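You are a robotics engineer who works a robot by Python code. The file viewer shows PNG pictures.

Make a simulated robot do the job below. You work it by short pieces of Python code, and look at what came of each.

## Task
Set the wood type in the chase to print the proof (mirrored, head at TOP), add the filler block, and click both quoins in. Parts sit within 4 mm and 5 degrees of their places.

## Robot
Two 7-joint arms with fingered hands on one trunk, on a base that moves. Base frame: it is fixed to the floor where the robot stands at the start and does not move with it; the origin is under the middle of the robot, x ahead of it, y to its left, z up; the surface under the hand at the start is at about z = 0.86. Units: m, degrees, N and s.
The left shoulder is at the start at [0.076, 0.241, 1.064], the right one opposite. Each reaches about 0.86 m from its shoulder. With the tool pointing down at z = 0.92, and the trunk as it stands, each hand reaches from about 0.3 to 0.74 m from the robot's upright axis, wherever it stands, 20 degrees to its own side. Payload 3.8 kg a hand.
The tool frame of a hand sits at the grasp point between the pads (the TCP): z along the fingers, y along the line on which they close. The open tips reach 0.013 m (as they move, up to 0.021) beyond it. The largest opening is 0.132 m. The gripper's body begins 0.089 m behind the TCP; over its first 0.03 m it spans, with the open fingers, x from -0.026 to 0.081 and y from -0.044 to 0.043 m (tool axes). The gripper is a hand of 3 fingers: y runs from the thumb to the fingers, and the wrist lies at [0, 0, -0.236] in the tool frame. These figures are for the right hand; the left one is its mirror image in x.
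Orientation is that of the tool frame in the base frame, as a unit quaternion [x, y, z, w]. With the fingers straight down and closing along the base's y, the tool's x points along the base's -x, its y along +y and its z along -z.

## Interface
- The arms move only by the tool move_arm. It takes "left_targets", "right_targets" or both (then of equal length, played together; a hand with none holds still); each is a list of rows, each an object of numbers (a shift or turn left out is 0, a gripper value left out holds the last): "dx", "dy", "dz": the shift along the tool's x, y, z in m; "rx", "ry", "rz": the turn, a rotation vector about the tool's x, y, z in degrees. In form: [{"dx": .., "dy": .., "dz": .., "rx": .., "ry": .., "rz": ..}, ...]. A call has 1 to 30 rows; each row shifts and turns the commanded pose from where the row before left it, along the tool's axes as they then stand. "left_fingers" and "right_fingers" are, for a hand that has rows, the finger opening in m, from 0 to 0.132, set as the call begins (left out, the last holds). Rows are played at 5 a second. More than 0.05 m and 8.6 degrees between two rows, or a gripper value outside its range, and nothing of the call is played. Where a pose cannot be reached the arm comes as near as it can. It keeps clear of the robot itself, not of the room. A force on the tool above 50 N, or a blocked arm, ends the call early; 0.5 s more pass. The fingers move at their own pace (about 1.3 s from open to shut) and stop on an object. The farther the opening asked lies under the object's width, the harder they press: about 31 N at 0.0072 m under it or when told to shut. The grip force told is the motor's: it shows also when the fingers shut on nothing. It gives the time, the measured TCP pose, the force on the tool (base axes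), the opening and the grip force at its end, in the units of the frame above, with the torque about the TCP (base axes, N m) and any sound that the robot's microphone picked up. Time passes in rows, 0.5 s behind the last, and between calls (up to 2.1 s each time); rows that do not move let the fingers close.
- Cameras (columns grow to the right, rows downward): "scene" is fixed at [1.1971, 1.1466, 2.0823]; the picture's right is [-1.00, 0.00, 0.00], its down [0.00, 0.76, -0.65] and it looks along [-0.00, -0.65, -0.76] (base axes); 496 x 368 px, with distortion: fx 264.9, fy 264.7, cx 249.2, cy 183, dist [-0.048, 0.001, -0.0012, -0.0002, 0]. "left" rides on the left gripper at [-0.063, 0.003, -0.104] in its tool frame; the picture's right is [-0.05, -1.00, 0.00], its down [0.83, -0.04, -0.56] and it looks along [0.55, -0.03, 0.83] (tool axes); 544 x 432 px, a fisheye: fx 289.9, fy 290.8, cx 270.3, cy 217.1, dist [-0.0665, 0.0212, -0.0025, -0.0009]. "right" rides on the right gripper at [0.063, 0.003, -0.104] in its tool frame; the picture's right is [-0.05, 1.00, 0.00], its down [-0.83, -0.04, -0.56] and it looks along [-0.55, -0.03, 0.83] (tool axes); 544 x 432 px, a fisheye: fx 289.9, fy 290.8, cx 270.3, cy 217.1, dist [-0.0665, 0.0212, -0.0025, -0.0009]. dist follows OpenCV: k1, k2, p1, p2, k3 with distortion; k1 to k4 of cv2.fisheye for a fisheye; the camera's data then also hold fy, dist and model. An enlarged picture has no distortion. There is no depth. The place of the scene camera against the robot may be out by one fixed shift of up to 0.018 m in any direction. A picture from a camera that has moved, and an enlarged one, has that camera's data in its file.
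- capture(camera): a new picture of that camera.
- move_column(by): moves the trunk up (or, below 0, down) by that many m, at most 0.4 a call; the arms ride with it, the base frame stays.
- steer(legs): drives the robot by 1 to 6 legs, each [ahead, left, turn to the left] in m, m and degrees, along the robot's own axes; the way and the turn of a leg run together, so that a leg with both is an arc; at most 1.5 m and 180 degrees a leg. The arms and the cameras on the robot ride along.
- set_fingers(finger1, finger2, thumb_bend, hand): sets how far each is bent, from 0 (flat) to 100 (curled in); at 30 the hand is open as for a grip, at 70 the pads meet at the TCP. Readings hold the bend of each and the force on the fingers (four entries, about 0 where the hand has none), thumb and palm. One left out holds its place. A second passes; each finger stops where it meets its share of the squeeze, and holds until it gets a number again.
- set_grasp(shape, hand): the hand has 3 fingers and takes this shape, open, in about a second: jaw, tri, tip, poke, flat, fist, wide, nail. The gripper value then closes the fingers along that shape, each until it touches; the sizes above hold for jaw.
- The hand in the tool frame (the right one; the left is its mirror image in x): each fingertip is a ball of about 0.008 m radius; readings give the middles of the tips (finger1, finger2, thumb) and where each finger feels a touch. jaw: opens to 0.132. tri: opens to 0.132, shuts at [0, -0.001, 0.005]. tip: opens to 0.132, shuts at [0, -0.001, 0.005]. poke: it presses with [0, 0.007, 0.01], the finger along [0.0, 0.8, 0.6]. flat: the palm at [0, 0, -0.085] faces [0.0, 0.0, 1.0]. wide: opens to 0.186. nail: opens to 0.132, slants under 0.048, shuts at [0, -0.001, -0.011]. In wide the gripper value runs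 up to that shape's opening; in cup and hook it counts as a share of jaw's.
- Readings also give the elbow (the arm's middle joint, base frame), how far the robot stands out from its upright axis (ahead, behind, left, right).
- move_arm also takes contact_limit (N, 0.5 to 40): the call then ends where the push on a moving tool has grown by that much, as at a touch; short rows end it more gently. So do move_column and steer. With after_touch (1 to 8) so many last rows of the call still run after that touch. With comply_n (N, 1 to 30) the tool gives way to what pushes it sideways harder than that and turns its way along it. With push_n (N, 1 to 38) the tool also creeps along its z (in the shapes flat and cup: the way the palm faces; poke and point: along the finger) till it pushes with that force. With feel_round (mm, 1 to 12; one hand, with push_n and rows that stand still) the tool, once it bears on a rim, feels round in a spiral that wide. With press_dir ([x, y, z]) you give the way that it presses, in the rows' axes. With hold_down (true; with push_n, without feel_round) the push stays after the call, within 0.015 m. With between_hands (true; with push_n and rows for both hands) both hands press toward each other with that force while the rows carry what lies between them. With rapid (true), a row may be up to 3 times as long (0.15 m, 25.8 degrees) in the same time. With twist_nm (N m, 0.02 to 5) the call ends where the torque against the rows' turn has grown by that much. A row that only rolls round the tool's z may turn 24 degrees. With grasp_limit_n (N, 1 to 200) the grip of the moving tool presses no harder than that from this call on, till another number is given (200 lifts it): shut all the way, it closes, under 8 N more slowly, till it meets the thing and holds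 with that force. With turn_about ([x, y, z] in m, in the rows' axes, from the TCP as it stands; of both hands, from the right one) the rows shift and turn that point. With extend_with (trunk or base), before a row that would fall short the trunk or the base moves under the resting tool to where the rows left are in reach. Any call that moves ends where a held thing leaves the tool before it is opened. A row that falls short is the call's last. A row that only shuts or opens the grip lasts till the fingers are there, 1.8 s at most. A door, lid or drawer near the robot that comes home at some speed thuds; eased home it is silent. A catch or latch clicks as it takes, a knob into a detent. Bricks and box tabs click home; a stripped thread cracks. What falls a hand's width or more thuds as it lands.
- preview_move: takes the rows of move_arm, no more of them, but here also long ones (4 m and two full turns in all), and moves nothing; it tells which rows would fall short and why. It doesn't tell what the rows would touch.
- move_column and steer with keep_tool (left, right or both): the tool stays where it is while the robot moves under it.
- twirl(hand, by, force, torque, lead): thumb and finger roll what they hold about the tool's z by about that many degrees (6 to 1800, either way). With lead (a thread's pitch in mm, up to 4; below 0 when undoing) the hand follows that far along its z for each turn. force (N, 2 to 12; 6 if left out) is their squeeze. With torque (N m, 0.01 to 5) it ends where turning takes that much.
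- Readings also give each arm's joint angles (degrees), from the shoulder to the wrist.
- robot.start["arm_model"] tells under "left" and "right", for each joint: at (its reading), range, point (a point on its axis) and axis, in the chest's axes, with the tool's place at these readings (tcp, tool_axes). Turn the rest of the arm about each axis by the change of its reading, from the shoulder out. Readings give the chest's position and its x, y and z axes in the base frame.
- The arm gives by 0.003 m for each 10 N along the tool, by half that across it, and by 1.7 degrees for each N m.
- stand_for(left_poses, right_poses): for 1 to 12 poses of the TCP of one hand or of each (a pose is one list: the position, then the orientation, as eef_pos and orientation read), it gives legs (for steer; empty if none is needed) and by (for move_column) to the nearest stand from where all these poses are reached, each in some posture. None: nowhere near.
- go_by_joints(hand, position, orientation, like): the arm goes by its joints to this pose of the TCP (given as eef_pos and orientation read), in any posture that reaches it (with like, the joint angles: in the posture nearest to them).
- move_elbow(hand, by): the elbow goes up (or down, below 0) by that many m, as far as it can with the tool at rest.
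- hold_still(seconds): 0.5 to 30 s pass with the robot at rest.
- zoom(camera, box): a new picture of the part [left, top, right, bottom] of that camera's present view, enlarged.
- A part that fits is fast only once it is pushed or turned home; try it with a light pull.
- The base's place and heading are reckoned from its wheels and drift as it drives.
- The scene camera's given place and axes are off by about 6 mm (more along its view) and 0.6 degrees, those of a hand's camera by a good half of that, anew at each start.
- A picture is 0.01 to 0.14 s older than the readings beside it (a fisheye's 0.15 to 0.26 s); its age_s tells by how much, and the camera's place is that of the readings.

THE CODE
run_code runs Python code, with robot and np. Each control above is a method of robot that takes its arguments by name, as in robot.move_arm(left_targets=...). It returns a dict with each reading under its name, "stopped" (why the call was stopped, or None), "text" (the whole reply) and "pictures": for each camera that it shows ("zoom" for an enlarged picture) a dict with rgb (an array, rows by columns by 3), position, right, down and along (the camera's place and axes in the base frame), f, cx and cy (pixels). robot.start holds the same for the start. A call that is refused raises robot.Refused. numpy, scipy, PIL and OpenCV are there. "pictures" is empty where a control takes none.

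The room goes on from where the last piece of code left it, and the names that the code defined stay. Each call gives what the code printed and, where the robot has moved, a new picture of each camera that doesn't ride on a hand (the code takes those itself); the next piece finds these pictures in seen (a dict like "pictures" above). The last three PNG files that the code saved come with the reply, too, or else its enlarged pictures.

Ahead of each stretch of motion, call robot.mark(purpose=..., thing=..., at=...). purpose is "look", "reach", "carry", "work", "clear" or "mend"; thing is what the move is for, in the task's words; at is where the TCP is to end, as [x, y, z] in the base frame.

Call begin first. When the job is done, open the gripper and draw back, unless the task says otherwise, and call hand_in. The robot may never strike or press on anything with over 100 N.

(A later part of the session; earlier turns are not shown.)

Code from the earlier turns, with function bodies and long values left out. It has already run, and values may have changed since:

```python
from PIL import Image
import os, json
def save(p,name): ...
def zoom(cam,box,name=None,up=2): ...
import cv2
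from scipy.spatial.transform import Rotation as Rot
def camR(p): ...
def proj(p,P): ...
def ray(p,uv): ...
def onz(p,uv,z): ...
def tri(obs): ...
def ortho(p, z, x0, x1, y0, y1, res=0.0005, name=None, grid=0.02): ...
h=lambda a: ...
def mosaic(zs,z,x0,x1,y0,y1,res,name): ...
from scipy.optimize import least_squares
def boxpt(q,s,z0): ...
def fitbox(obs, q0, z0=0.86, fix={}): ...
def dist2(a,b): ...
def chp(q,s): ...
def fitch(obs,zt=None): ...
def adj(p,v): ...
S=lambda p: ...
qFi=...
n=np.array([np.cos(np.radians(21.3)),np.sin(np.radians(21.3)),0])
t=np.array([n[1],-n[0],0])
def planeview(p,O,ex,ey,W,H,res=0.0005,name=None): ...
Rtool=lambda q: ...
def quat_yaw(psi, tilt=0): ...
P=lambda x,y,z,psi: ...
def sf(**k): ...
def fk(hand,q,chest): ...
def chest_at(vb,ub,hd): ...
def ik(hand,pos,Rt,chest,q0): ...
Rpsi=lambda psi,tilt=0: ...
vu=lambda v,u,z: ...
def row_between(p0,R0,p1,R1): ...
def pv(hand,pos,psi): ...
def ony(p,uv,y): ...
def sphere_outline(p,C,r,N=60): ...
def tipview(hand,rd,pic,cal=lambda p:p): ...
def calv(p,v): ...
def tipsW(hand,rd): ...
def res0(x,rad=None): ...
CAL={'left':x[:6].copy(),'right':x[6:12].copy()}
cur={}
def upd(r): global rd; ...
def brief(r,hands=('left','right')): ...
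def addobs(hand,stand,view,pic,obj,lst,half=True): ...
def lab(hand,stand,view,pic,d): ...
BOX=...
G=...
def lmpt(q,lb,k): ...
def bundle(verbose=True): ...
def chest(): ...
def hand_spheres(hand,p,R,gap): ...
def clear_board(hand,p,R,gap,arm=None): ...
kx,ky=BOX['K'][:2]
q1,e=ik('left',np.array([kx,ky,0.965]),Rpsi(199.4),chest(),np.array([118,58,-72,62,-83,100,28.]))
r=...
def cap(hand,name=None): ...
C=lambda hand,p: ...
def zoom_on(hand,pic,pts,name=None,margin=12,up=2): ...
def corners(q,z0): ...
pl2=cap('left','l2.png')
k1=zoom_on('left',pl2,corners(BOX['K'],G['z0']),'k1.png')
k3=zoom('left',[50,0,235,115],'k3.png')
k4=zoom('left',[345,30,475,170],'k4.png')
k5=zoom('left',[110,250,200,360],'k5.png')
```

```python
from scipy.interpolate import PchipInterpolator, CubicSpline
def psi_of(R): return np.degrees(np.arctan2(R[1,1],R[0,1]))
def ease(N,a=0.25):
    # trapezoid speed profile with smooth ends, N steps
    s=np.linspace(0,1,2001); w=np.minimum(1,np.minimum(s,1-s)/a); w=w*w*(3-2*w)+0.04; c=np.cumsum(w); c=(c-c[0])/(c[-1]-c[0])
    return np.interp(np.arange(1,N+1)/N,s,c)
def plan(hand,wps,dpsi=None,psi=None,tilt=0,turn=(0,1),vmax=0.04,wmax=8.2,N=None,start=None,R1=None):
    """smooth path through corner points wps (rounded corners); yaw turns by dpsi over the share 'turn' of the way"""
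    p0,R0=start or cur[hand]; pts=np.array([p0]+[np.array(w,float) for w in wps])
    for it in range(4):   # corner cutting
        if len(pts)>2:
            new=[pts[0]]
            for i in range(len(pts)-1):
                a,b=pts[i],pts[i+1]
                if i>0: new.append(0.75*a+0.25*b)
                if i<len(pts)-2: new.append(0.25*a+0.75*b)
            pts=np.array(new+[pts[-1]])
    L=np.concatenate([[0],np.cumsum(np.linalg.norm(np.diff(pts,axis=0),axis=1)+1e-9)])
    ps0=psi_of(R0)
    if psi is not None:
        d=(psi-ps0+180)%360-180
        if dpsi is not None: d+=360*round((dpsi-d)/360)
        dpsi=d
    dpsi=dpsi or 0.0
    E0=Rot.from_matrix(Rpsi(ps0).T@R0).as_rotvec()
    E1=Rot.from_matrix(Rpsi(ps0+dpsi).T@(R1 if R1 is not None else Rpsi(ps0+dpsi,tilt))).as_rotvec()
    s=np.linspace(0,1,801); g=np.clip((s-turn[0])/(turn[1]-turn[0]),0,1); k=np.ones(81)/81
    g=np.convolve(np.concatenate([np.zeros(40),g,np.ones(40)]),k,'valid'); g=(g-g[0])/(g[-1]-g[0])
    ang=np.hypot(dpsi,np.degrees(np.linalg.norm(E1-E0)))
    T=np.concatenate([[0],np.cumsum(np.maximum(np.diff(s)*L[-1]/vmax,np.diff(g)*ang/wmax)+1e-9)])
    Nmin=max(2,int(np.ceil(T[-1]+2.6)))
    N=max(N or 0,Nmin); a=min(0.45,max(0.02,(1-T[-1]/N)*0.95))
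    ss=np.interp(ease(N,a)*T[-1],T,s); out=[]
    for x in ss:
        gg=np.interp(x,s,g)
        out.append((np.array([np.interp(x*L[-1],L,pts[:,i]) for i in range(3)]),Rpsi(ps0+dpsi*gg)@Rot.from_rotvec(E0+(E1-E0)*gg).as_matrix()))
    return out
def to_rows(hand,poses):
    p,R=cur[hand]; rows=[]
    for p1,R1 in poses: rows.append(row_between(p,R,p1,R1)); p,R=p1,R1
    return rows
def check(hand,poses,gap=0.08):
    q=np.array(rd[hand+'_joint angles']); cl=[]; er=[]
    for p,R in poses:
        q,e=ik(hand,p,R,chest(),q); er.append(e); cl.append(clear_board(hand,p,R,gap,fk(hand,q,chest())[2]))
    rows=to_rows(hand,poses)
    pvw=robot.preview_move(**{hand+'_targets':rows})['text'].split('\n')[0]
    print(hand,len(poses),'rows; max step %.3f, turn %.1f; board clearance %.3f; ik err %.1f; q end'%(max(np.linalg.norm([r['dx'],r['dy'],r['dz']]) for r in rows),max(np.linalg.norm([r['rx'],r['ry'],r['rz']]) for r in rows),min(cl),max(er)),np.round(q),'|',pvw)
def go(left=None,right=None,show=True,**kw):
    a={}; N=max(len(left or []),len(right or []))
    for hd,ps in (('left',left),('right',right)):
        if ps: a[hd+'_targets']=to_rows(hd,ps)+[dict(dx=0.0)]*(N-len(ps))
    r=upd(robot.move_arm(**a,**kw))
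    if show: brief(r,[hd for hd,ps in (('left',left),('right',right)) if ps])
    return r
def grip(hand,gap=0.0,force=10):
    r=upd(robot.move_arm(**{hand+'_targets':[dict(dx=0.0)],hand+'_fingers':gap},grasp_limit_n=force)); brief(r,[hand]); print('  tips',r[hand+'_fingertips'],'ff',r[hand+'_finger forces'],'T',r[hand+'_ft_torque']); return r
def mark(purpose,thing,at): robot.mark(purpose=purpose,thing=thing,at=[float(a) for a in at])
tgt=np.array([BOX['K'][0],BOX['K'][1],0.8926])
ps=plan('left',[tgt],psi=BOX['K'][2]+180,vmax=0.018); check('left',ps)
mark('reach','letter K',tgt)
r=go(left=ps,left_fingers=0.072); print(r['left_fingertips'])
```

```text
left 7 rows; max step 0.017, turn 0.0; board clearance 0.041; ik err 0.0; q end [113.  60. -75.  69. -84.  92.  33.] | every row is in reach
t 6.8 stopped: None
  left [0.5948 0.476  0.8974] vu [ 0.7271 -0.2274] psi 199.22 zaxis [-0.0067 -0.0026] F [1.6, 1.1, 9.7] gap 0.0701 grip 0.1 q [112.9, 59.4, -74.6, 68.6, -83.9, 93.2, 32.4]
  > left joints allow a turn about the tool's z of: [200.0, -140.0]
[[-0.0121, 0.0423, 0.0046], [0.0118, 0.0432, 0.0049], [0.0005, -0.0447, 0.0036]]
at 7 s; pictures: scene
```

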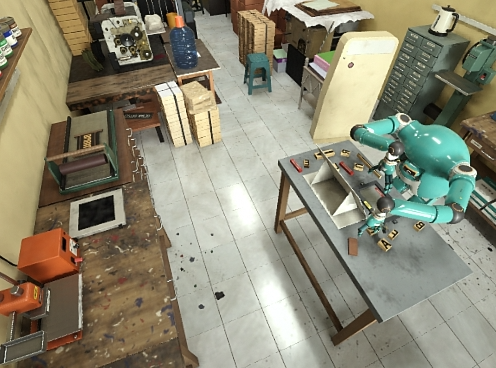

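```python
print(r['text'])
pl3=cap('left','l3.png')
zoom('scene',[345,170,435,260],'s3.png');
```

```text
time: 6.8
left_eef_pos: [0.5948, 0.476, 0.8974]
left_orientation: [0.815, -0.579, -0.002, 0.003]
left_contact_force: [1.6, 1.1, 9.7]
left_ft_torque: [-0.11, 0.37, -0.04]
left_finger_gap: 0.0701
left_finger_force: 0.1
left_shape: jaw
left_bend: [49.0, 49.0, 48.0]
left_finger forces: [4.7, 4.6, 0.1, 0.0, 0.0, 0.0]
left_fingertips: [[-0.0121, 0.0423, 0.0046], [0.0118, 0.0432, 0.0049], [0.0005, -0.0447, 0.0036]]
left_touch: [[-0.0077, 0.0424, 0.0141], [0.0114, 0.0437, 0.0138], -]
left_joint angles: [112.9, 59.4, -74.6, 68.6, -83.9, 93.2, 32.4]
left_elbow: [0.3025, 0.5122, 1.1151]
right_eef_pos: [0.4893, 0.2173, 0.9876]
right_orientation: [-0.187, 0.982, 0.001, 0.001]
right_contact_force: [-0.1, -0.5, 0.0]
right_ft_torque: [-0.01, -0.02, 0.02]
right_finger_gap: 0.1317
right_finger_force: 0.0
right_shape: jaw
right_bend: [30.0, 30.0, 30.0]
right_finger forces: [0.0, 0.0, 0.0, 0.1, 0.0, 0.0]
right_fingertips: [[0.0123, 0.0743, 0.004], [-0.013, 0.0737, 0.0053], [0.0, -0.0754, 0.0036]]
right_joint angles: [117.0, 29.8, -51.5, 93.8, 94.1, -113.2, 0.7]
right_elbow: [0.5677, -0.0454, 1.104]
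left joints allow a turn about the tool's z of: [200.0, -140.0]
trunk travel left (down, up): [-0.375, 0.107]
robot x, y, heading: [0.099, 0.0167, 21.5]
stands out: [0.705, 0.28, 0.458, 0.311]
chest position: [0.1366, 0.0337, 1.072]
chest axes: [[0.8292, 0.3264, -0.4538], [-0.3662, 0.9305, 0.0002], [0.4223, 0.166, 0.8911]]
at 7 s; pictures: l3.png, s3.png
```

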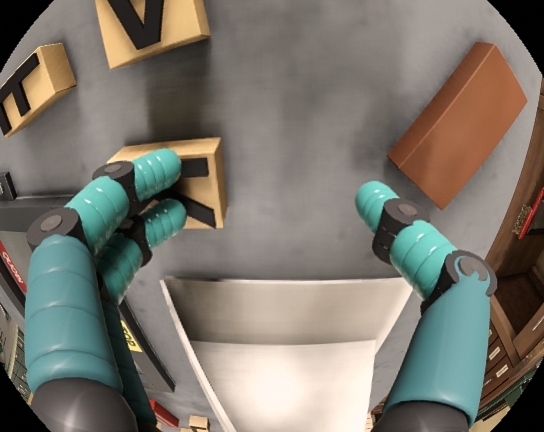

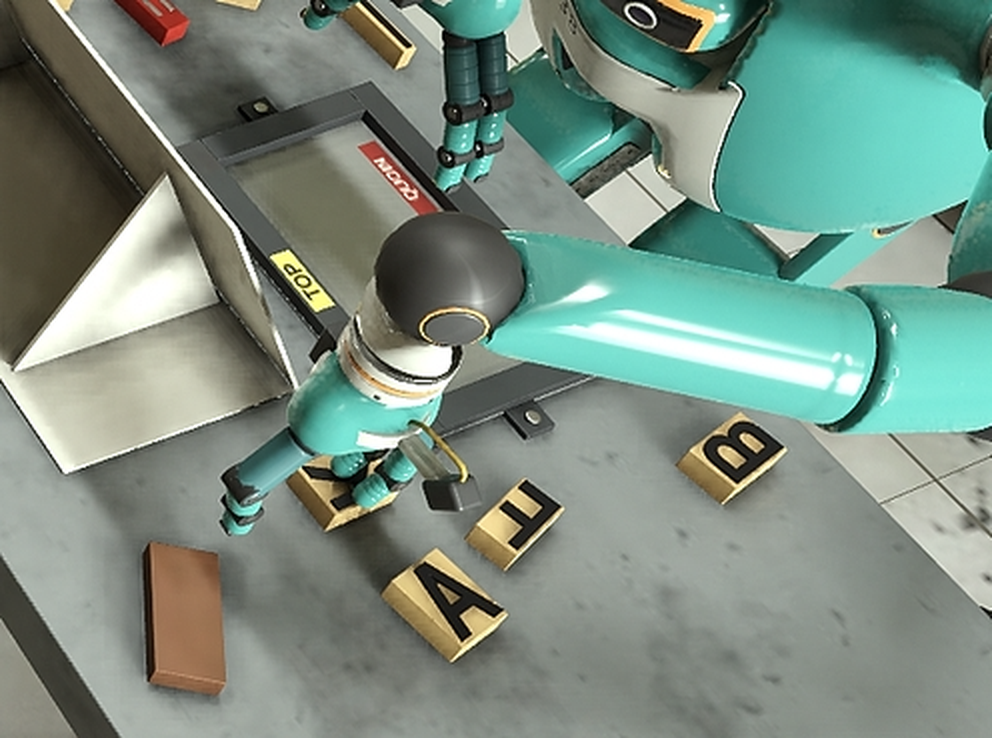

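```python
k6=zoom('left',[95,115,245,250],'k6.png')
```

```text
at 7 s; pictures: k6.png
```

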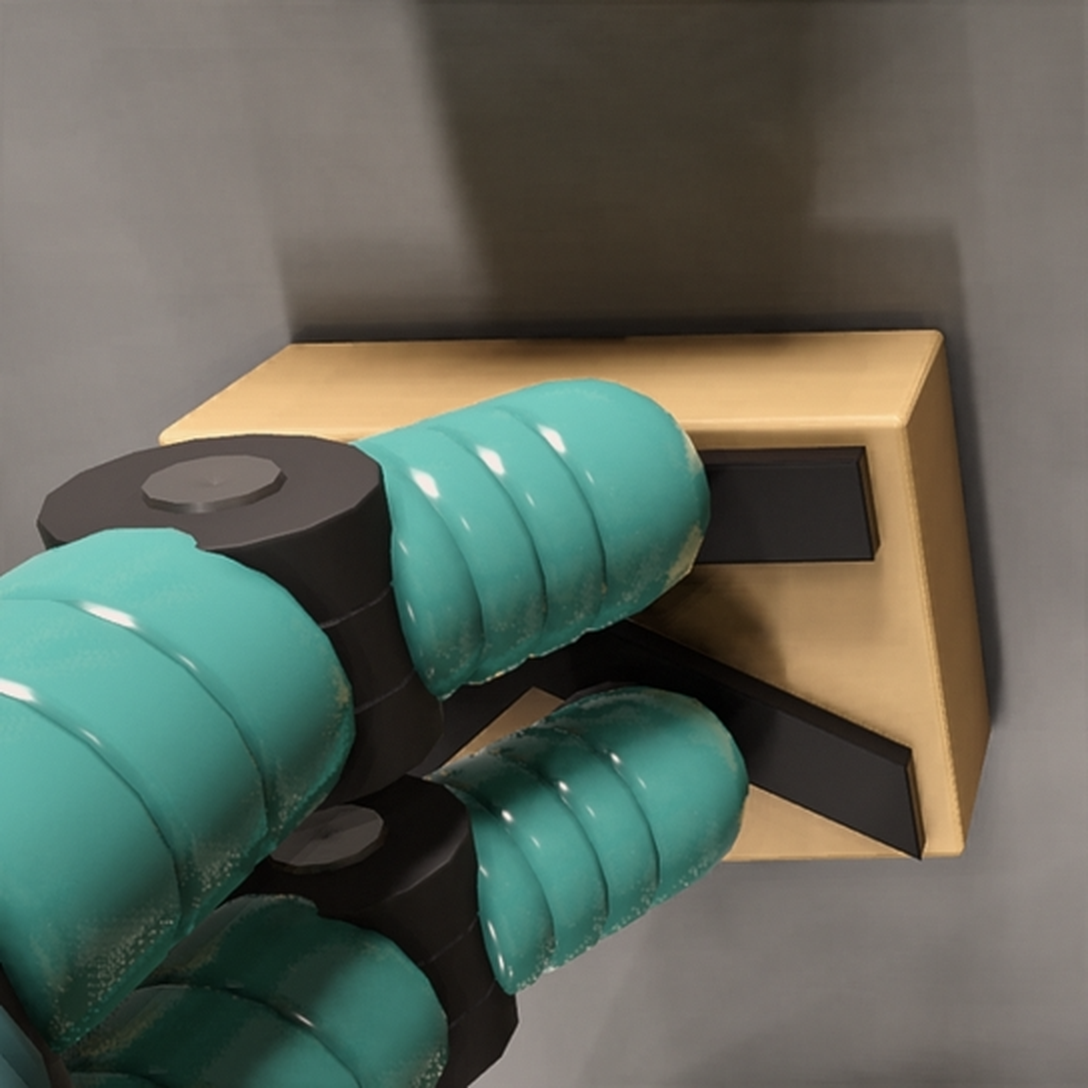

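```python
def fitpose(obs,q,z0,freez=True):
    def f(v):
        qq=np.array(q,float); qq[:3]=v[:3]
        return np.concatenate([np.cross(boxpt(qq,s,v[3] if freez else z0)-p['position'],ray(p,uv))*1000 for p,uv,s in obs])
    r=least_squares(f,[q[0],q[1],q[2],z0],x_scale=[1,1,1000,1]); qq=np.array(q,float); qq[:3]=r.x[:3]
    return qq,r.x[3],np.sqrt(np.mean(r.fun**2))
ob=[(C('left',k6),h(a),s) for a,s in [((157,437),(-1,1,1)),((906,426),(1,1,1)),((963,855),(1,-1,1)),((291,345),(-1,1,0)),((943,329),(1,1,0)),((992,722),(1,-1,0))]]
qK2,zz,e=fitpose(ob,BOX['K'],G['z0']); print(qK2,zz,e,'moved',qK2[:3]-BOX['K'][:3])
print('fingertip bottoms',[ (cur['left'][0]+cur['left'][1]@np.array(a))[2]-0.008 for a in rd['left_fingertips']])
# relief height from the stem's corner
pc=C('left',k6); b=onz(pc,h((865,447)),zz+0.0198); 
for zr in (0.002,0.0025,0.003,0.0035): print(zr,(onz(pc,h((858,461)),zz+0.0198+zr)-b)[:2])
# finger link geometry: rivet of the distal joint (x = -0.012-0.009 in the tool frame)
p0,R0=cur['left']
d=ray(pc,h((212,484))); o=R0.T@(pc['position']-p0); d=R0.T@d; print('distal joint',o+d*(-0.0225-o[0])/d[0])
pc3=C('left',pl3); d=R0.T@ray(pc3,(52,222)); print('middle joint',o+d*(-0.0235-o[0])/d[0]); d=R0.T@ray(pc3,(407,211)); print('thumb distal',o+d*(-0.0105-o[0])/d[0]); d=R0.T@ray(pc3,(467,263)); print('thumb middle',o+d*(-0.012-o[0])/d[0])
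print(os.listdir('.'))
```

```text
[ 0.55    0.4528 23.5689  0.0535  0.0387  0.0198] 0.8624645552678101 0.3061813736698645 moved [-0.0445 -0.025   4.399 ]
fingertip bottoms [np.float64(0.8851025016033353), np.float64(0.8848141154541516), np.float64(0.8854779245987159)]
0.002 [-0.     -0.0003]
0.0025 [-0.     -0.0001]
0.003 [0.     0.0002]
0.0035 [0.0001 0.0004]
distal joint [-0.0225  0.0527 -0.0198]
middle joint [-0.0235  0.0555 -0.0516]
thumb distal [-0.0105 -0.0467 -0.0191]
thumb middle [-0.012  -0.0557 -0.0484]
['k1.png', 'l1.png', 'k6.png', 's3.png', 'zC3.png', 'zQ.png', 'now.json', 'k3.png', 'zR3.png', '.link', 'r1.png', 'k4.png', 'zb2.png', 'proof.png', 'zs4.png', 'l2.png', 'zF.png', '.new', 'zR1.png', 'zs2.png', 'l3.png', 'zC.png', 'zb1.png', 'zC1.png', 'tips.png', '.mark', 'c2.png', 'z0.png', 'zA.png', '.shown', 'z3.png', 'z1.png', 'l0.png', 'zb3.png', 'printed.txt', 'c1.png', 'o_r.png', 'zB.png', 'c3.png', 'zs3.png', 'zC2.png', 'zs1.png', 'zU.png', 'pics', 'k5.png', 'z2.png', 'o_l.png', 'r0.png', 'm_scene.png', 'k2.png', 'zR2.png']
at 7 s; pictures: none, as the robot has not moved
```

```python
cur['left']=(tgt.copy(),Rpsi(199.17))   # commanded pose
hov=np.array([qK2[0],qK2[1],0.907])
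mark('mend','letter K',[qK2[0],qK2[1],0.8832])
ps=plan('left',[tgt+[0,0,0.022],hov+[0,0,0.004],hov],psi=qK2[2]+180,vmax=0.02,turn=(0.3,1)); check('left',ps)
print(np.round([p for p,_ in ps],3))
r=go(left=ps)
pl4=cap('left','l4.png'); k7=zoom_on('left',pl4,corners(qK2,0.8625),'k7.png')
```

```text
left 7 rows; max step 0.017, turn 1.6; board clearance 0.042; ik err 0.0; q end [112.  67. -74.  86. -82.  93.  46.] | every row is in reach
[[0.595 0.478 0.895]
 [0.594 0.478 0.903]
 [0.585 0.473 0.912]
 [0.57  0.464 0.913]
 [0.557 0.457 0.911]
 [0.55  0.453 0.909]
 [0.55  0.453 0.907]]
t 8.5 stopped: None
  left [0.5495 0.4517 0.9064] vu [ 0.676  -0.2212] psi 203.57 zaxis [-0.0077 -0.0045] F [0.4, 0.1, -0.7] gap 0.0723 grip 0.1 q [112.2, 67.0, -73.1, 85.5, -82.0, 93.3, 46.4]
  > left joints allow a turn about the tool's z of: [210.0, -120.0]
at 9 s; pictures: scene, l4.png, k7.png
```

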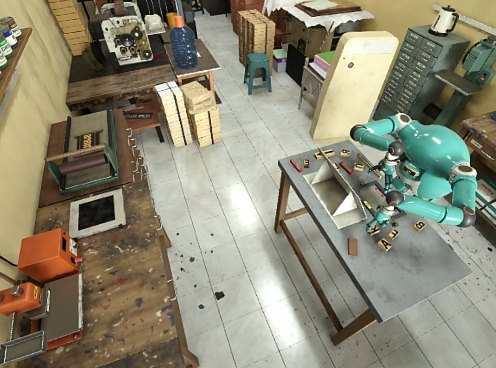

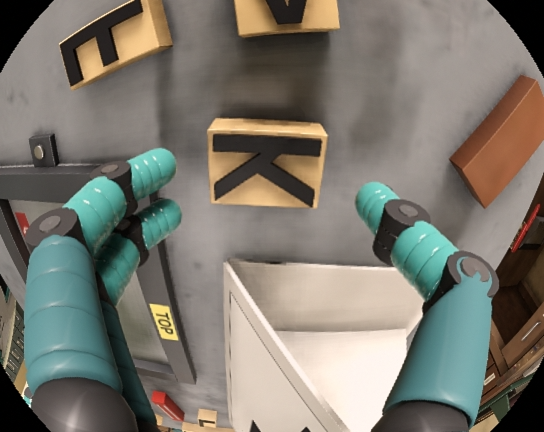

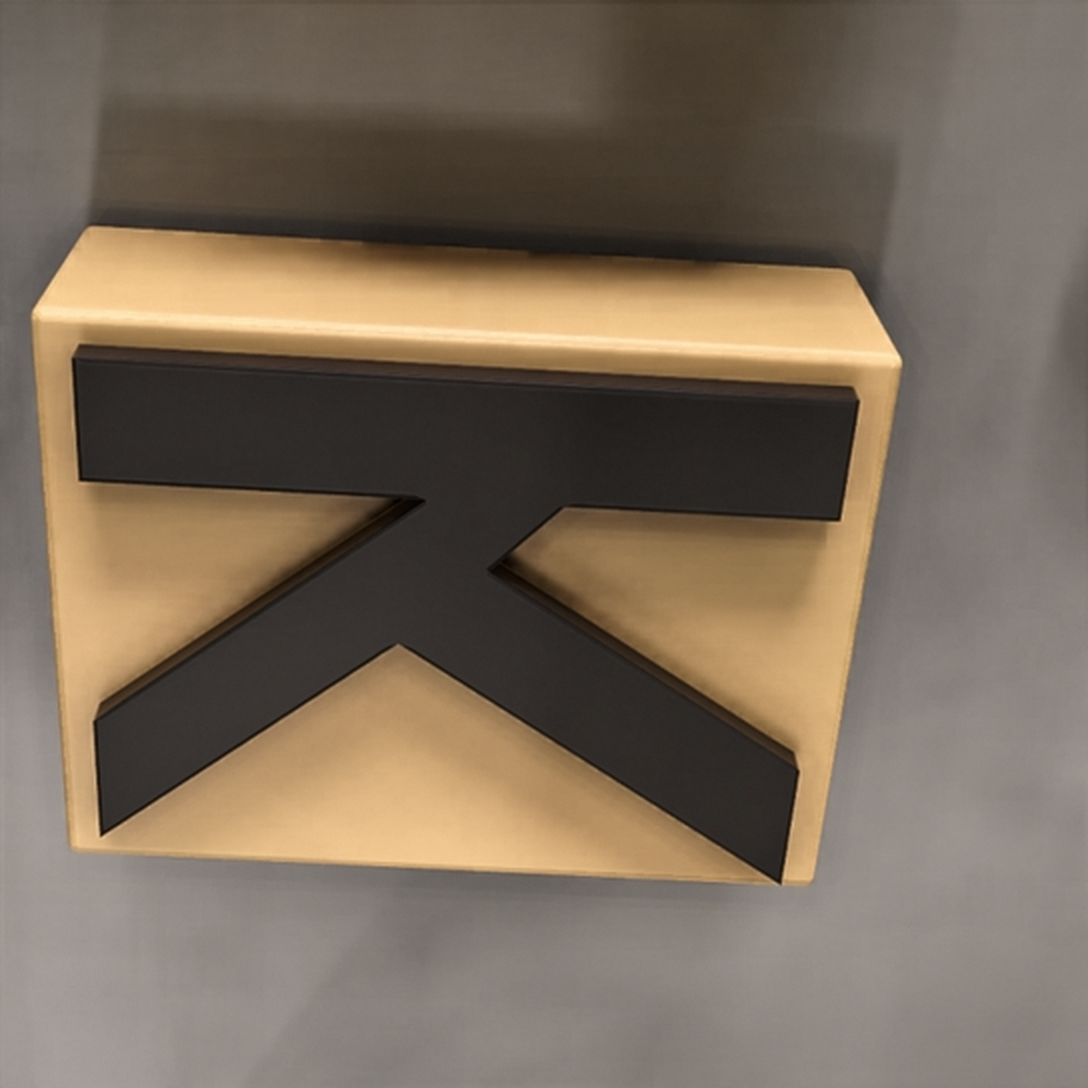

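```python
from scipy.ndimage import map_coordinates, gaussian_filter
ob=[(C('left',k7),h(a),s) for a,s in [((31,313),(-1,1,1)),((904,361),(1,1,1)),((813,886),(1,-1,1)),((72,851),(-1,-1,1)),((88,226),(-1,1,0)),((851,269),(1,1,0))]]
qK3,zz,e=fitpose(ob,qK2,G['z0']); print(qK3,zz,e)
def box3(x,dims):
    # x: position of the bottom centre, yaw (deg), tilts (deg) -> corner function
    R=Rot.from_euler('z',x[3],degrees=True).as_matrix()@Rot.from_rotvec([np.radians(x[4]),np.radians(x[5]),0]).as_matrix()
    return (lambda s:np.array(x[:3])+R@np.array([s[0]*dims[0]/2,s[1]*dims[1]/2,s[2]*dims[2]])),R
EDG=[((a,1,c),(a,-1,c),(a,0,0),(0,0,2*c-1)) for a in (1,-1) for c in (0,1)]+[((1,b,c),(-1,b,c),(0,b,0),(0,0,2*c-1)) for b in (1,-1) for c in (0,1)]+[((a,b,0),(a,b,1),(a,0,0),(0,b,0)) for a in (1,-1) for b in (1,-1)]
def edgefit(pics,x0,dims,free=(0,1,2,3),freed=(),name=None,ranges=(0.004,0.002,0.001,0.0006),skip=None,inner=0.3):
    """fit a box to edges; fingers (teal) and black relief are masked"""
    x=np.array(x0,float); dims=np.array(dims,float); ims=[]
    for p in pics:
        im=gaussian_filter(p['rgb'].astype(float),(1,1,0)); bad=((im[...,1]>im[...,0]+18)&(im[...,2]>im[...,0]+10))
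        ims.append((im,cv2.dilate(bad.astype(np.uint8),np.ones((9,9),np.uint8))))
    for rg in ranges:
        M=[]; cf,R=box3(x,dims)
        for p,(im,bad) in zip(pics,ims):
            for s0,s1,n1,n2 in EDG:
                A,B=cf(s0),cf(s1); vdir=p['position']-(A+B)/2; vdir/=np.linalg.norm(vdir)
                v1,v2=(R@n1)@vdir>0.03,(R@n2)@vdir>0.03
                if not(v1 or v2) or (skip and skip(s0,s1)): continue
                w=inner if (v1 and v2) else 1.0
                ln=np.linalg.norm(B-A)
                for f in np.linspace(0.1,0.9,max(4,min(30,int(ln/0.002)))):
                    Pm=A+(B-A)*f; uv=proj(p,Pm); tg=proj(p,Pm+(B-A)*0.01)-uv
                    if np.linalg.norm(tg)<1e-3: continue
                    nn=np.array([-tg[1],tg[0]])/np.linalg.norm(tg)
                    if nn@(uv-proj(p,cf((0,0,.5))))<0: nn=-nn
                    ppm=p['f']/((Pm-p['position'])@p['along']); k=max(2.5,rg*ppm); ss=np.arange(-k-1,k+1.01,0.5); q=uv+ss[:,None]*nn
                    if q.min()<2 or q[:,0].max()>im.shape[1]-3 or q[:,1].max()>im.shape[0]-3: continue
                    if bad[q[:,1].astype(int),q[:,0].astype(int)].any(): continue
                    prof=np.stack([map_coordinates(im[...,c],[q[:,1],q[:,0]],order=1) for c in range(3)],1)
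                    if w==1.0: g=-np.gradient(prof[:,0]-prof[:,2])
                    else: g=np.abs(np.gradient(prof.sum(1)))/3*(prof[:,0].min()>60)
                    i=int(np.argmax(g[1:-1]))+1
                    if g[i]<1.2: continue
                    den=g[i-1]-2*g[i]+g[i+1]; off=0.5*(g[i-1]-g[i+1])/den if den<0 else 0
                    M.append((p,s0,s1,f,uv+(ss[i]+0.5*np.clip(off,-1,1))*nn,nn,w/ppm*1000))
        def full(v):
            xx=x.copy(); dd=dims.copy(); xx[list(free)]=v[:len(free)]; dd[list(freed)]=v[len(free):]; return xx,dd
        S0=np.array([m[1] for m in M],float); S1=np.array([m[2] for m in M],float); Fq=np.array([m[3] for m in M])[:,None]; SS=S0+(S1-S0)*Fq
        UV=np.array([m[4] for m in M]); NN=np.array([m[5] for m in M]); WW=np.array([m[6] for m in M]); grp=[np.array([m[0] is p for m in M]) for p in pics]
        def fres(v):
            xx,dd=full(v); _,Rr=box3(xx,dd); Pw=xx[:3]+(SS*np.array([dd[0]/2,dd[1]/2,dd[2]]))@Rr.T; out=np.zeros(len(M))
            for p,gm in zip(pics,grp):
                if gm.any(): out[gm]=((proj(p,Pw[gm])-UV[gm])*NN[gm]).sum(1)*WW[gm]
            return out
        v0=np.concatenate([x[list(free)],dims[list(freed)]]); sc=[1000 if i>2 else 1 for i in free]+[1]*len(freed)
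        r=least_squares(fres,v0,x_scale=sc,loss='cauchy',f_scale=max(0.12,rg*150)); x,dims=full(r.x)
    if name:
        outs=[]
        for p in pics:
            im=cv2.resize(p['rgb'],None,fx=1.5,fy=1.5,interpolation=cv2.INTER_CUBIC); cf,R=box3(x,dims)
            for s0,s1,n1,n2 in EDG:
                vdir=p['position']-cf(s0)
                if (R@n1)@vdir>0 or (R@n2)@vdir>0:
                    a,b=[np.int32(((proj(p,cf(s))+.5)*1.5-.5)*8) for s in (s0,s1)]; cv2.line(im,tuple(a.tolist()),tuple(b.tolist()),(0,0,255),1,cv2.LINE_AA,3)
            outs.append(im)
        Image.fromarray(np.hstack(outs)).save(name)
    return x,dims,(len(M),round(float(np.median(np.abs(r.fun))),3))
print(edgefit([C('left',k7)],[qK2[0],qK2[1],0.8625,qK2[2],0,0],BOX['K'][3:],name='f.png'))
print(edgefit([C('left',k7)],[qK2[0],qK2[1],0.8625,qK2[2],0,0],BOX['K'][3:],freed=(1,2)))
print(edgefit([C('left',k1)],[BOX['K'][0],BOX['K'][1],0.864,BOX['K'][2],0,0],BOX['K'][3:]))
```

```text
[ 0.5456  0.451  23.3163  0.0535  0.0387  0.0198] 0.86193670238124 0.09902682668375978
(array([ 0.5454,  0.4511,  0.862 , 23.1981,  0.    ,  0.    ]), array([0.0535, 0.0387, 0.0198]), (134, 0.075))
(array([ 0.551 ,  0.4378,  0.8481, 23.21  ,  0.    ,  0.    ]), array([ 0.0535,  0.0604, -0.0075]), (55, 0.019))
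(array([ 0.5946,  0.4782,  0.8654, 19.1867,  0.    ,  0.    ]), array([0.0535, 0.0387, 0.0198]), (134, 0.077))
at 9 s; pictures: f.png
```

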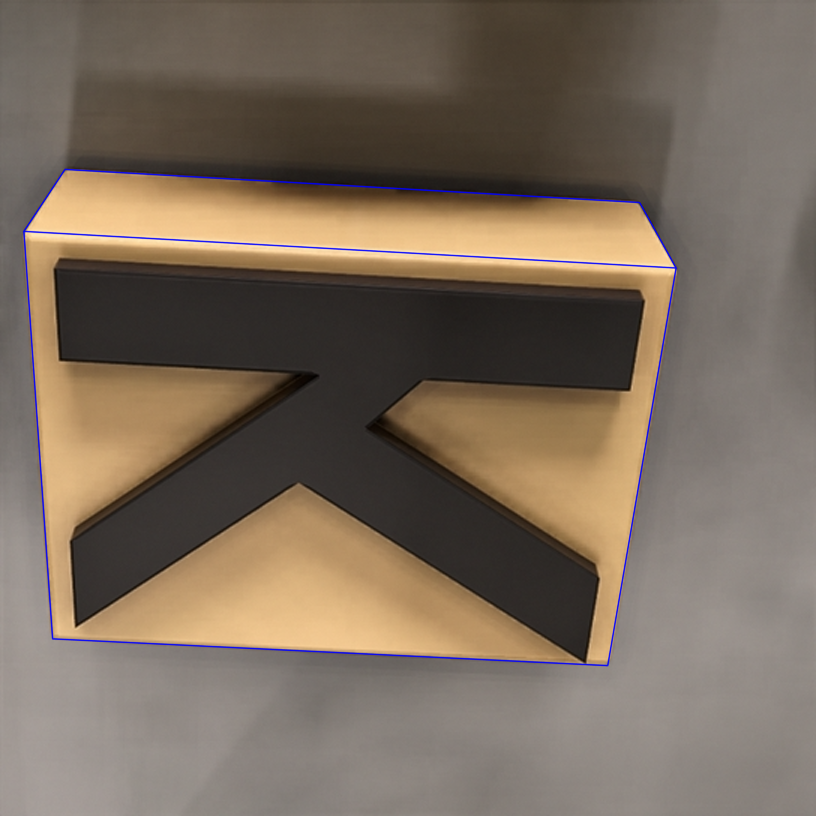

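```python
tgt=np.array([0.5454,0.4511,0.862+0.0163+0.0045])
mark('reach','letter K',tgt)
ps=plan('left',[tgt+[0,0,0.012],tgt],psi=203.2,vmax=0.012)
r=go(left=ps,contact_limit=4)
if r['stopped'] is None:
    r=grip('left',0.0,10)
    pl5=cap('left','l5.png'); k8=zoom('left',[140,110,400,270],'k8.png')
```

```text
t 10.1 stopped: None
  left [0.546  0.4508 0.8832] vu [ 0.6725 -0.2217] psi 203.41 zaxis [0.0005 0.0044] F [0.6, 1.1, -0.1] gap 0.0723 grip 0.0 q [109.8, 67.4, -73.6, 87.9, -83.8, 90.5, 47.5]
  > left joints allow a turn about the tool's z of: [220.0, -120.0]
t 11.8 stopped: None
  left [0.546  0.4508 0.8833] vu [ 0.6725 -0.2217] psi 203.41 zaxis [0.0005 0.0044] F [0.0, 0.3, 0.4] gap 0.0499 grip 9.8 q [109.8, 67.4, -73.6, 87.9, -83.8, 90.5, 47.6]
  > left joints allow a turn about the tool's z of: [220.0, -120.0]
  tips [[-0.012, 0.0327, 0.0051], [0.0119, 0.0325, 0.0051], [0.0, -0.0324, 0.0043]] ff [4.8, 4.8, 0.0, 0.0, 9.5, 0.0] T [0.02, -0.01, -0.01]
at 12 s; pictures: scene, l5.png, k8.png
```

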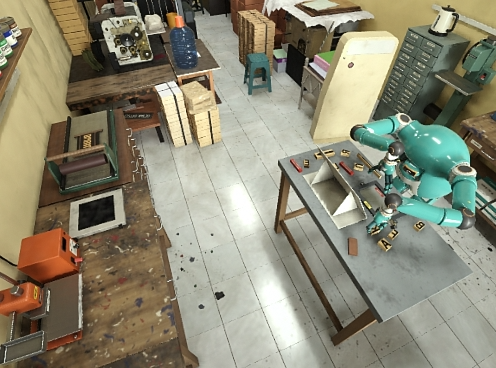

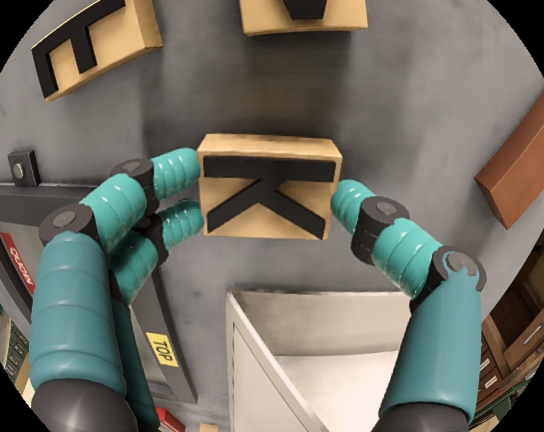

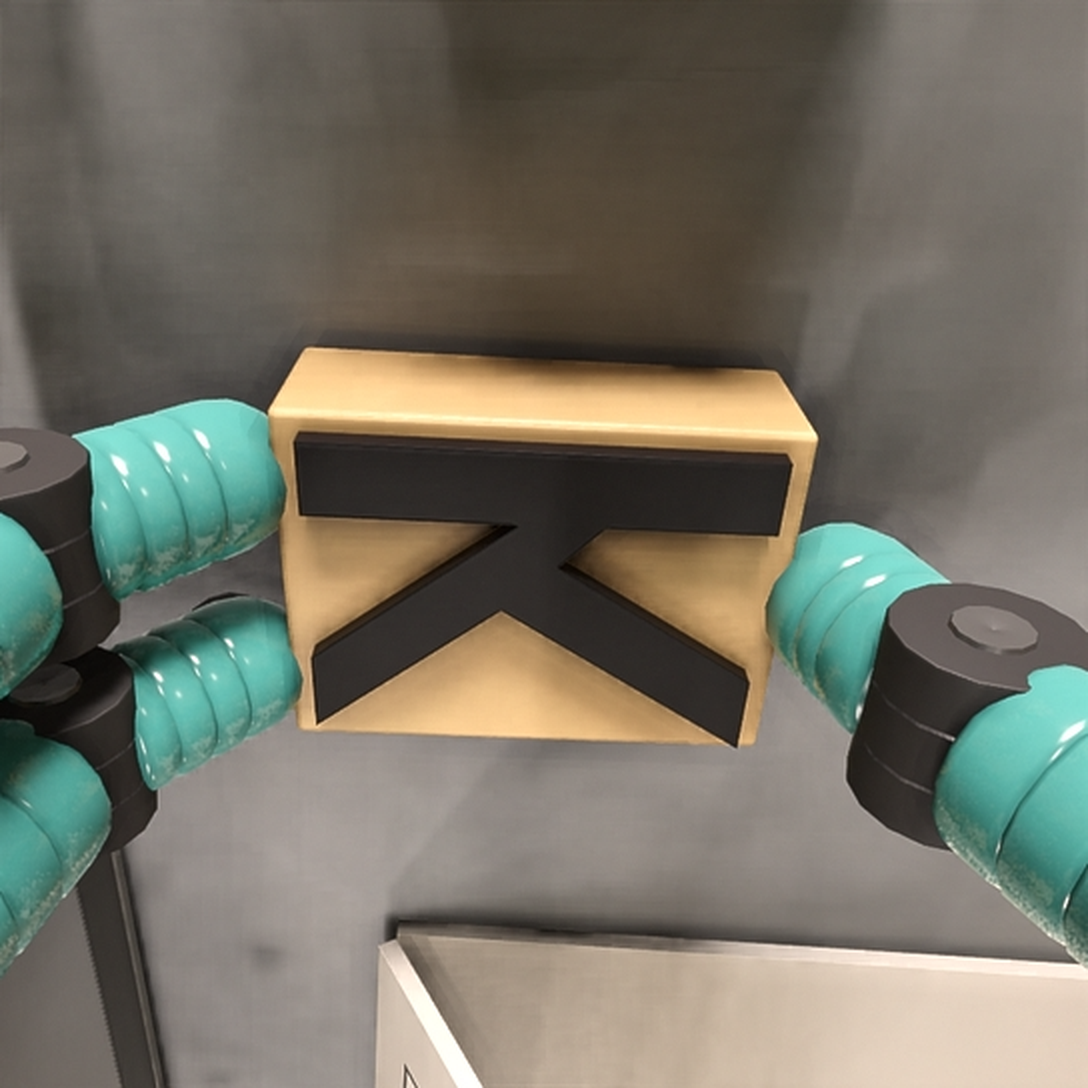

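```python
DIM={k:BOX[k][3:].copy() for k in BOX}
xk,_,e=edgefit([C('left',k8)],[0.5458,0.451,0.862,23.3,0,0],DIM['K'],free=(0,1,2,3)); print(xk,e)
def inhand(hand,x):
    p,R=cur[hand]; _,Rb=box3(x,[1,1,1]); return R.T@(x[:3]-p),R.T@Rb
IH={'left':inhand('left',xk)}; print(IH['left'][0])
def from_hand(hand):
    p,R=cur[hand]; o,Rb=IH[hand]; Rw=R@Rb; yaw=np.degrees(np.arctan2(Rw[1,0],Rw[0,0])); rv=Rot.from_matrix(Rot.from_euler('z',yaw,degrees=True).as_matrix().T@Rw).as_rotvec(degrees=True)
    return np.array([*(p+R@o),yaw,rv[0],rv[1]])
CH=np.array([G['ch'][0],G['ch'][1],0.8768,G['ch'][2]]); CW,CHh=0.2194,0.1308
def cpt(u,v,z,ch=None):
    ch=CH if ch is None else ch; a=np.radians(ch[3]); return np.array([ch[0]+u*np.sin(a)+v*np.cos(a),ch[1]-u*np.cos(a)+v*np.sin(a),ch[2]+z])
def tochase(P,ch=None):
    ch=CH if ch is None else ch; a=np.radians(ch[3]); d=np.array(P[:3])-ch[:3]; return np.array([d[0]*np.sin(a)-d[1]*np.cos(a),d[0]*np.cos(a)+d[1]*np.sin(a),d[2]])
hovK=cpt(CW/2-0.0194-0.003,CHh/2-0.0267-0.003,0.006+0.0213)
p0=cur['left'][0]
psL=plan('left',[p0+[0,0,0.06],vu(0.56,-0.16,0.945),hovK+[0,0,0.04],hovK],psi=21.4,dpsi=-180,turn=(0.06,0.95),wmax=8.3); check('left',psL,0.052)
Epos=np.array([0.8295,-0.029,0.92])
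psR=plan('right',[vu(0.54,0.33,0.99),vu(0.74,0.35,0.975),Epos+[0,0,0.03],Epos],psi=84.7,vmax=0.04,turn=(0.1,0.9)); check('right',psR,0.072)
print(min(np.linalg.norm(psL[i][0]-psR[min(i,len(psR)-1)][0]) for i in range(len(psL))))
print(np.round([[p@n,p@t,p[2],psi_of(R)] for p,R in psL],3))
```

```text
[ 0.5463  0.4515  0.8634 23.2677  0.      0.    ] (108, 0.054)
[-0.0004 -0.0005  0.0199]
left 25 rows; max step 0.021, turn 8.2; board clearance 0.031; ik err 0.0; q end [114.  42. -67. 101. -85.  97. -96.] | left hand would fall short: row 16, 17, 18, 19, 20, 21, 22, 23, 25 (row 16: the arm would meet the other arm; short by 0.003 m and 2.0 degrees; the last pose is in reach with the trunk moved by 0.1 m; with extend_with the robot looks for a place from which the rows are in reach)
right 17 rows; max step 0.039, turn 2.3; board clearance 0.025; ik err 0.0; q end [ 107.   55.  -53.   51.   79. -104.  -45.] | every row is in reach
0.26426339676438776
[[   0.672   -0.222    0.89  -156.662]
 [   0.672   -0.221    0.91  -161.195]
 [   0.669   -0.22     0.925 -169.239]
 [   0.66    -0.215    0.935 -177.454]
 [   0.648   -0.209    0.94   174.331]
 [   0.636   -0.202    0.943  166.117]
 [   0.624   -0.195    0.944  157.902]
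 [   0.612   -0.188    0.944  149.687]
 [   0.6     -0.18     0.944  141.473]
 [   0.59    -0.17     0.945  133.258]
 [   0.581   -0.159    0.945  125.043]
 [   0.575   -0.147    0.945  116.829]
 [   0.569   -0.134    0.945  108.614]
 [   0.565   -0.121    0.945  100.399]
 [   0.563   -0.107    0.945   92.184]
 [   0.562   -0.093    0.945   83.97 ]
 [   0.562   -0.079    0.945   75.755]
 [   0.562   -0.065    0.944   67.54 ]
 [   0.562   -0.051    0.944   59.326]
 [   0.562   -0.036    0.943   51.111]
 [   0.563   -0.023    0.941   42.896]
 [   0.563   -0.009    0.937   34.682]
 [   0.563    0.003    0.929   26.649]
 [   0.563    0.006    0.91    21.735]
 [   0.563    0.006    0.904   21.4  ]]
at 12 s; pictures: scene
```

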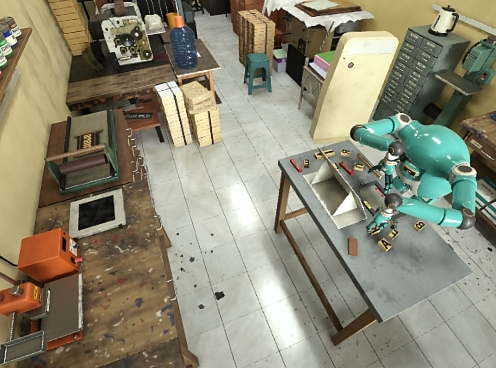

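```python
def pv2(left,right):
    N=max(len(left),len(right))
    return robot.preview_move(left_targets=to_rows('left',left)+[dict(dx=0.0)]*(N-len(left)),right_targets=to_rows('right',right)+[dict(dx=0.0)]*(N-len(right)))['text'].split('\n')[0]
s=pv2(psL,psR); print(s)
if s.startswith('every row'):
    mark('carry','letter K',hovK-[0,0,0.0135])
    r=go(left=psL,right=psR,right_fingers=0.072)
    pl6=cap('left','l6.png'); pr6=cap('right','r6.png')
    xk=from_hand('left'); k9=zoom('left',[130,90,410,290],'k9.png')
```

```text
every row is in reach
t 17.1 stopped: None
  left [0.5273 0.1979 0.9046] vu [0.5632 0.0072] psi 21.44 zaxis [ 0.0033 -0.0023] F [-1.0, -0.1, 0.1] gap 0.0499 grip 10.5 q [114.0, 42.1, -66.7, 100.6, -85.9, 97.0, -96.1]
  right [ 0.83   -0.0297  0.9199] vu [0.7625 0.3292] psi 84.61 zaxis [-0.002   0.0001] F [0.8, -0.7, -0.3] gap 0.0715 grip 0.2 q [113.1, 57.2, -70.5, 50.0, 91.8, -97.7, -44.7]
  > left joints allow a turn about the tool's z of: [70.0, -270.0]
  > right joints allow a turn about the tool's z of: [210.0, -120.0]
at 17 s; pictures: scene, l6.png, r6.png, k9.png
```

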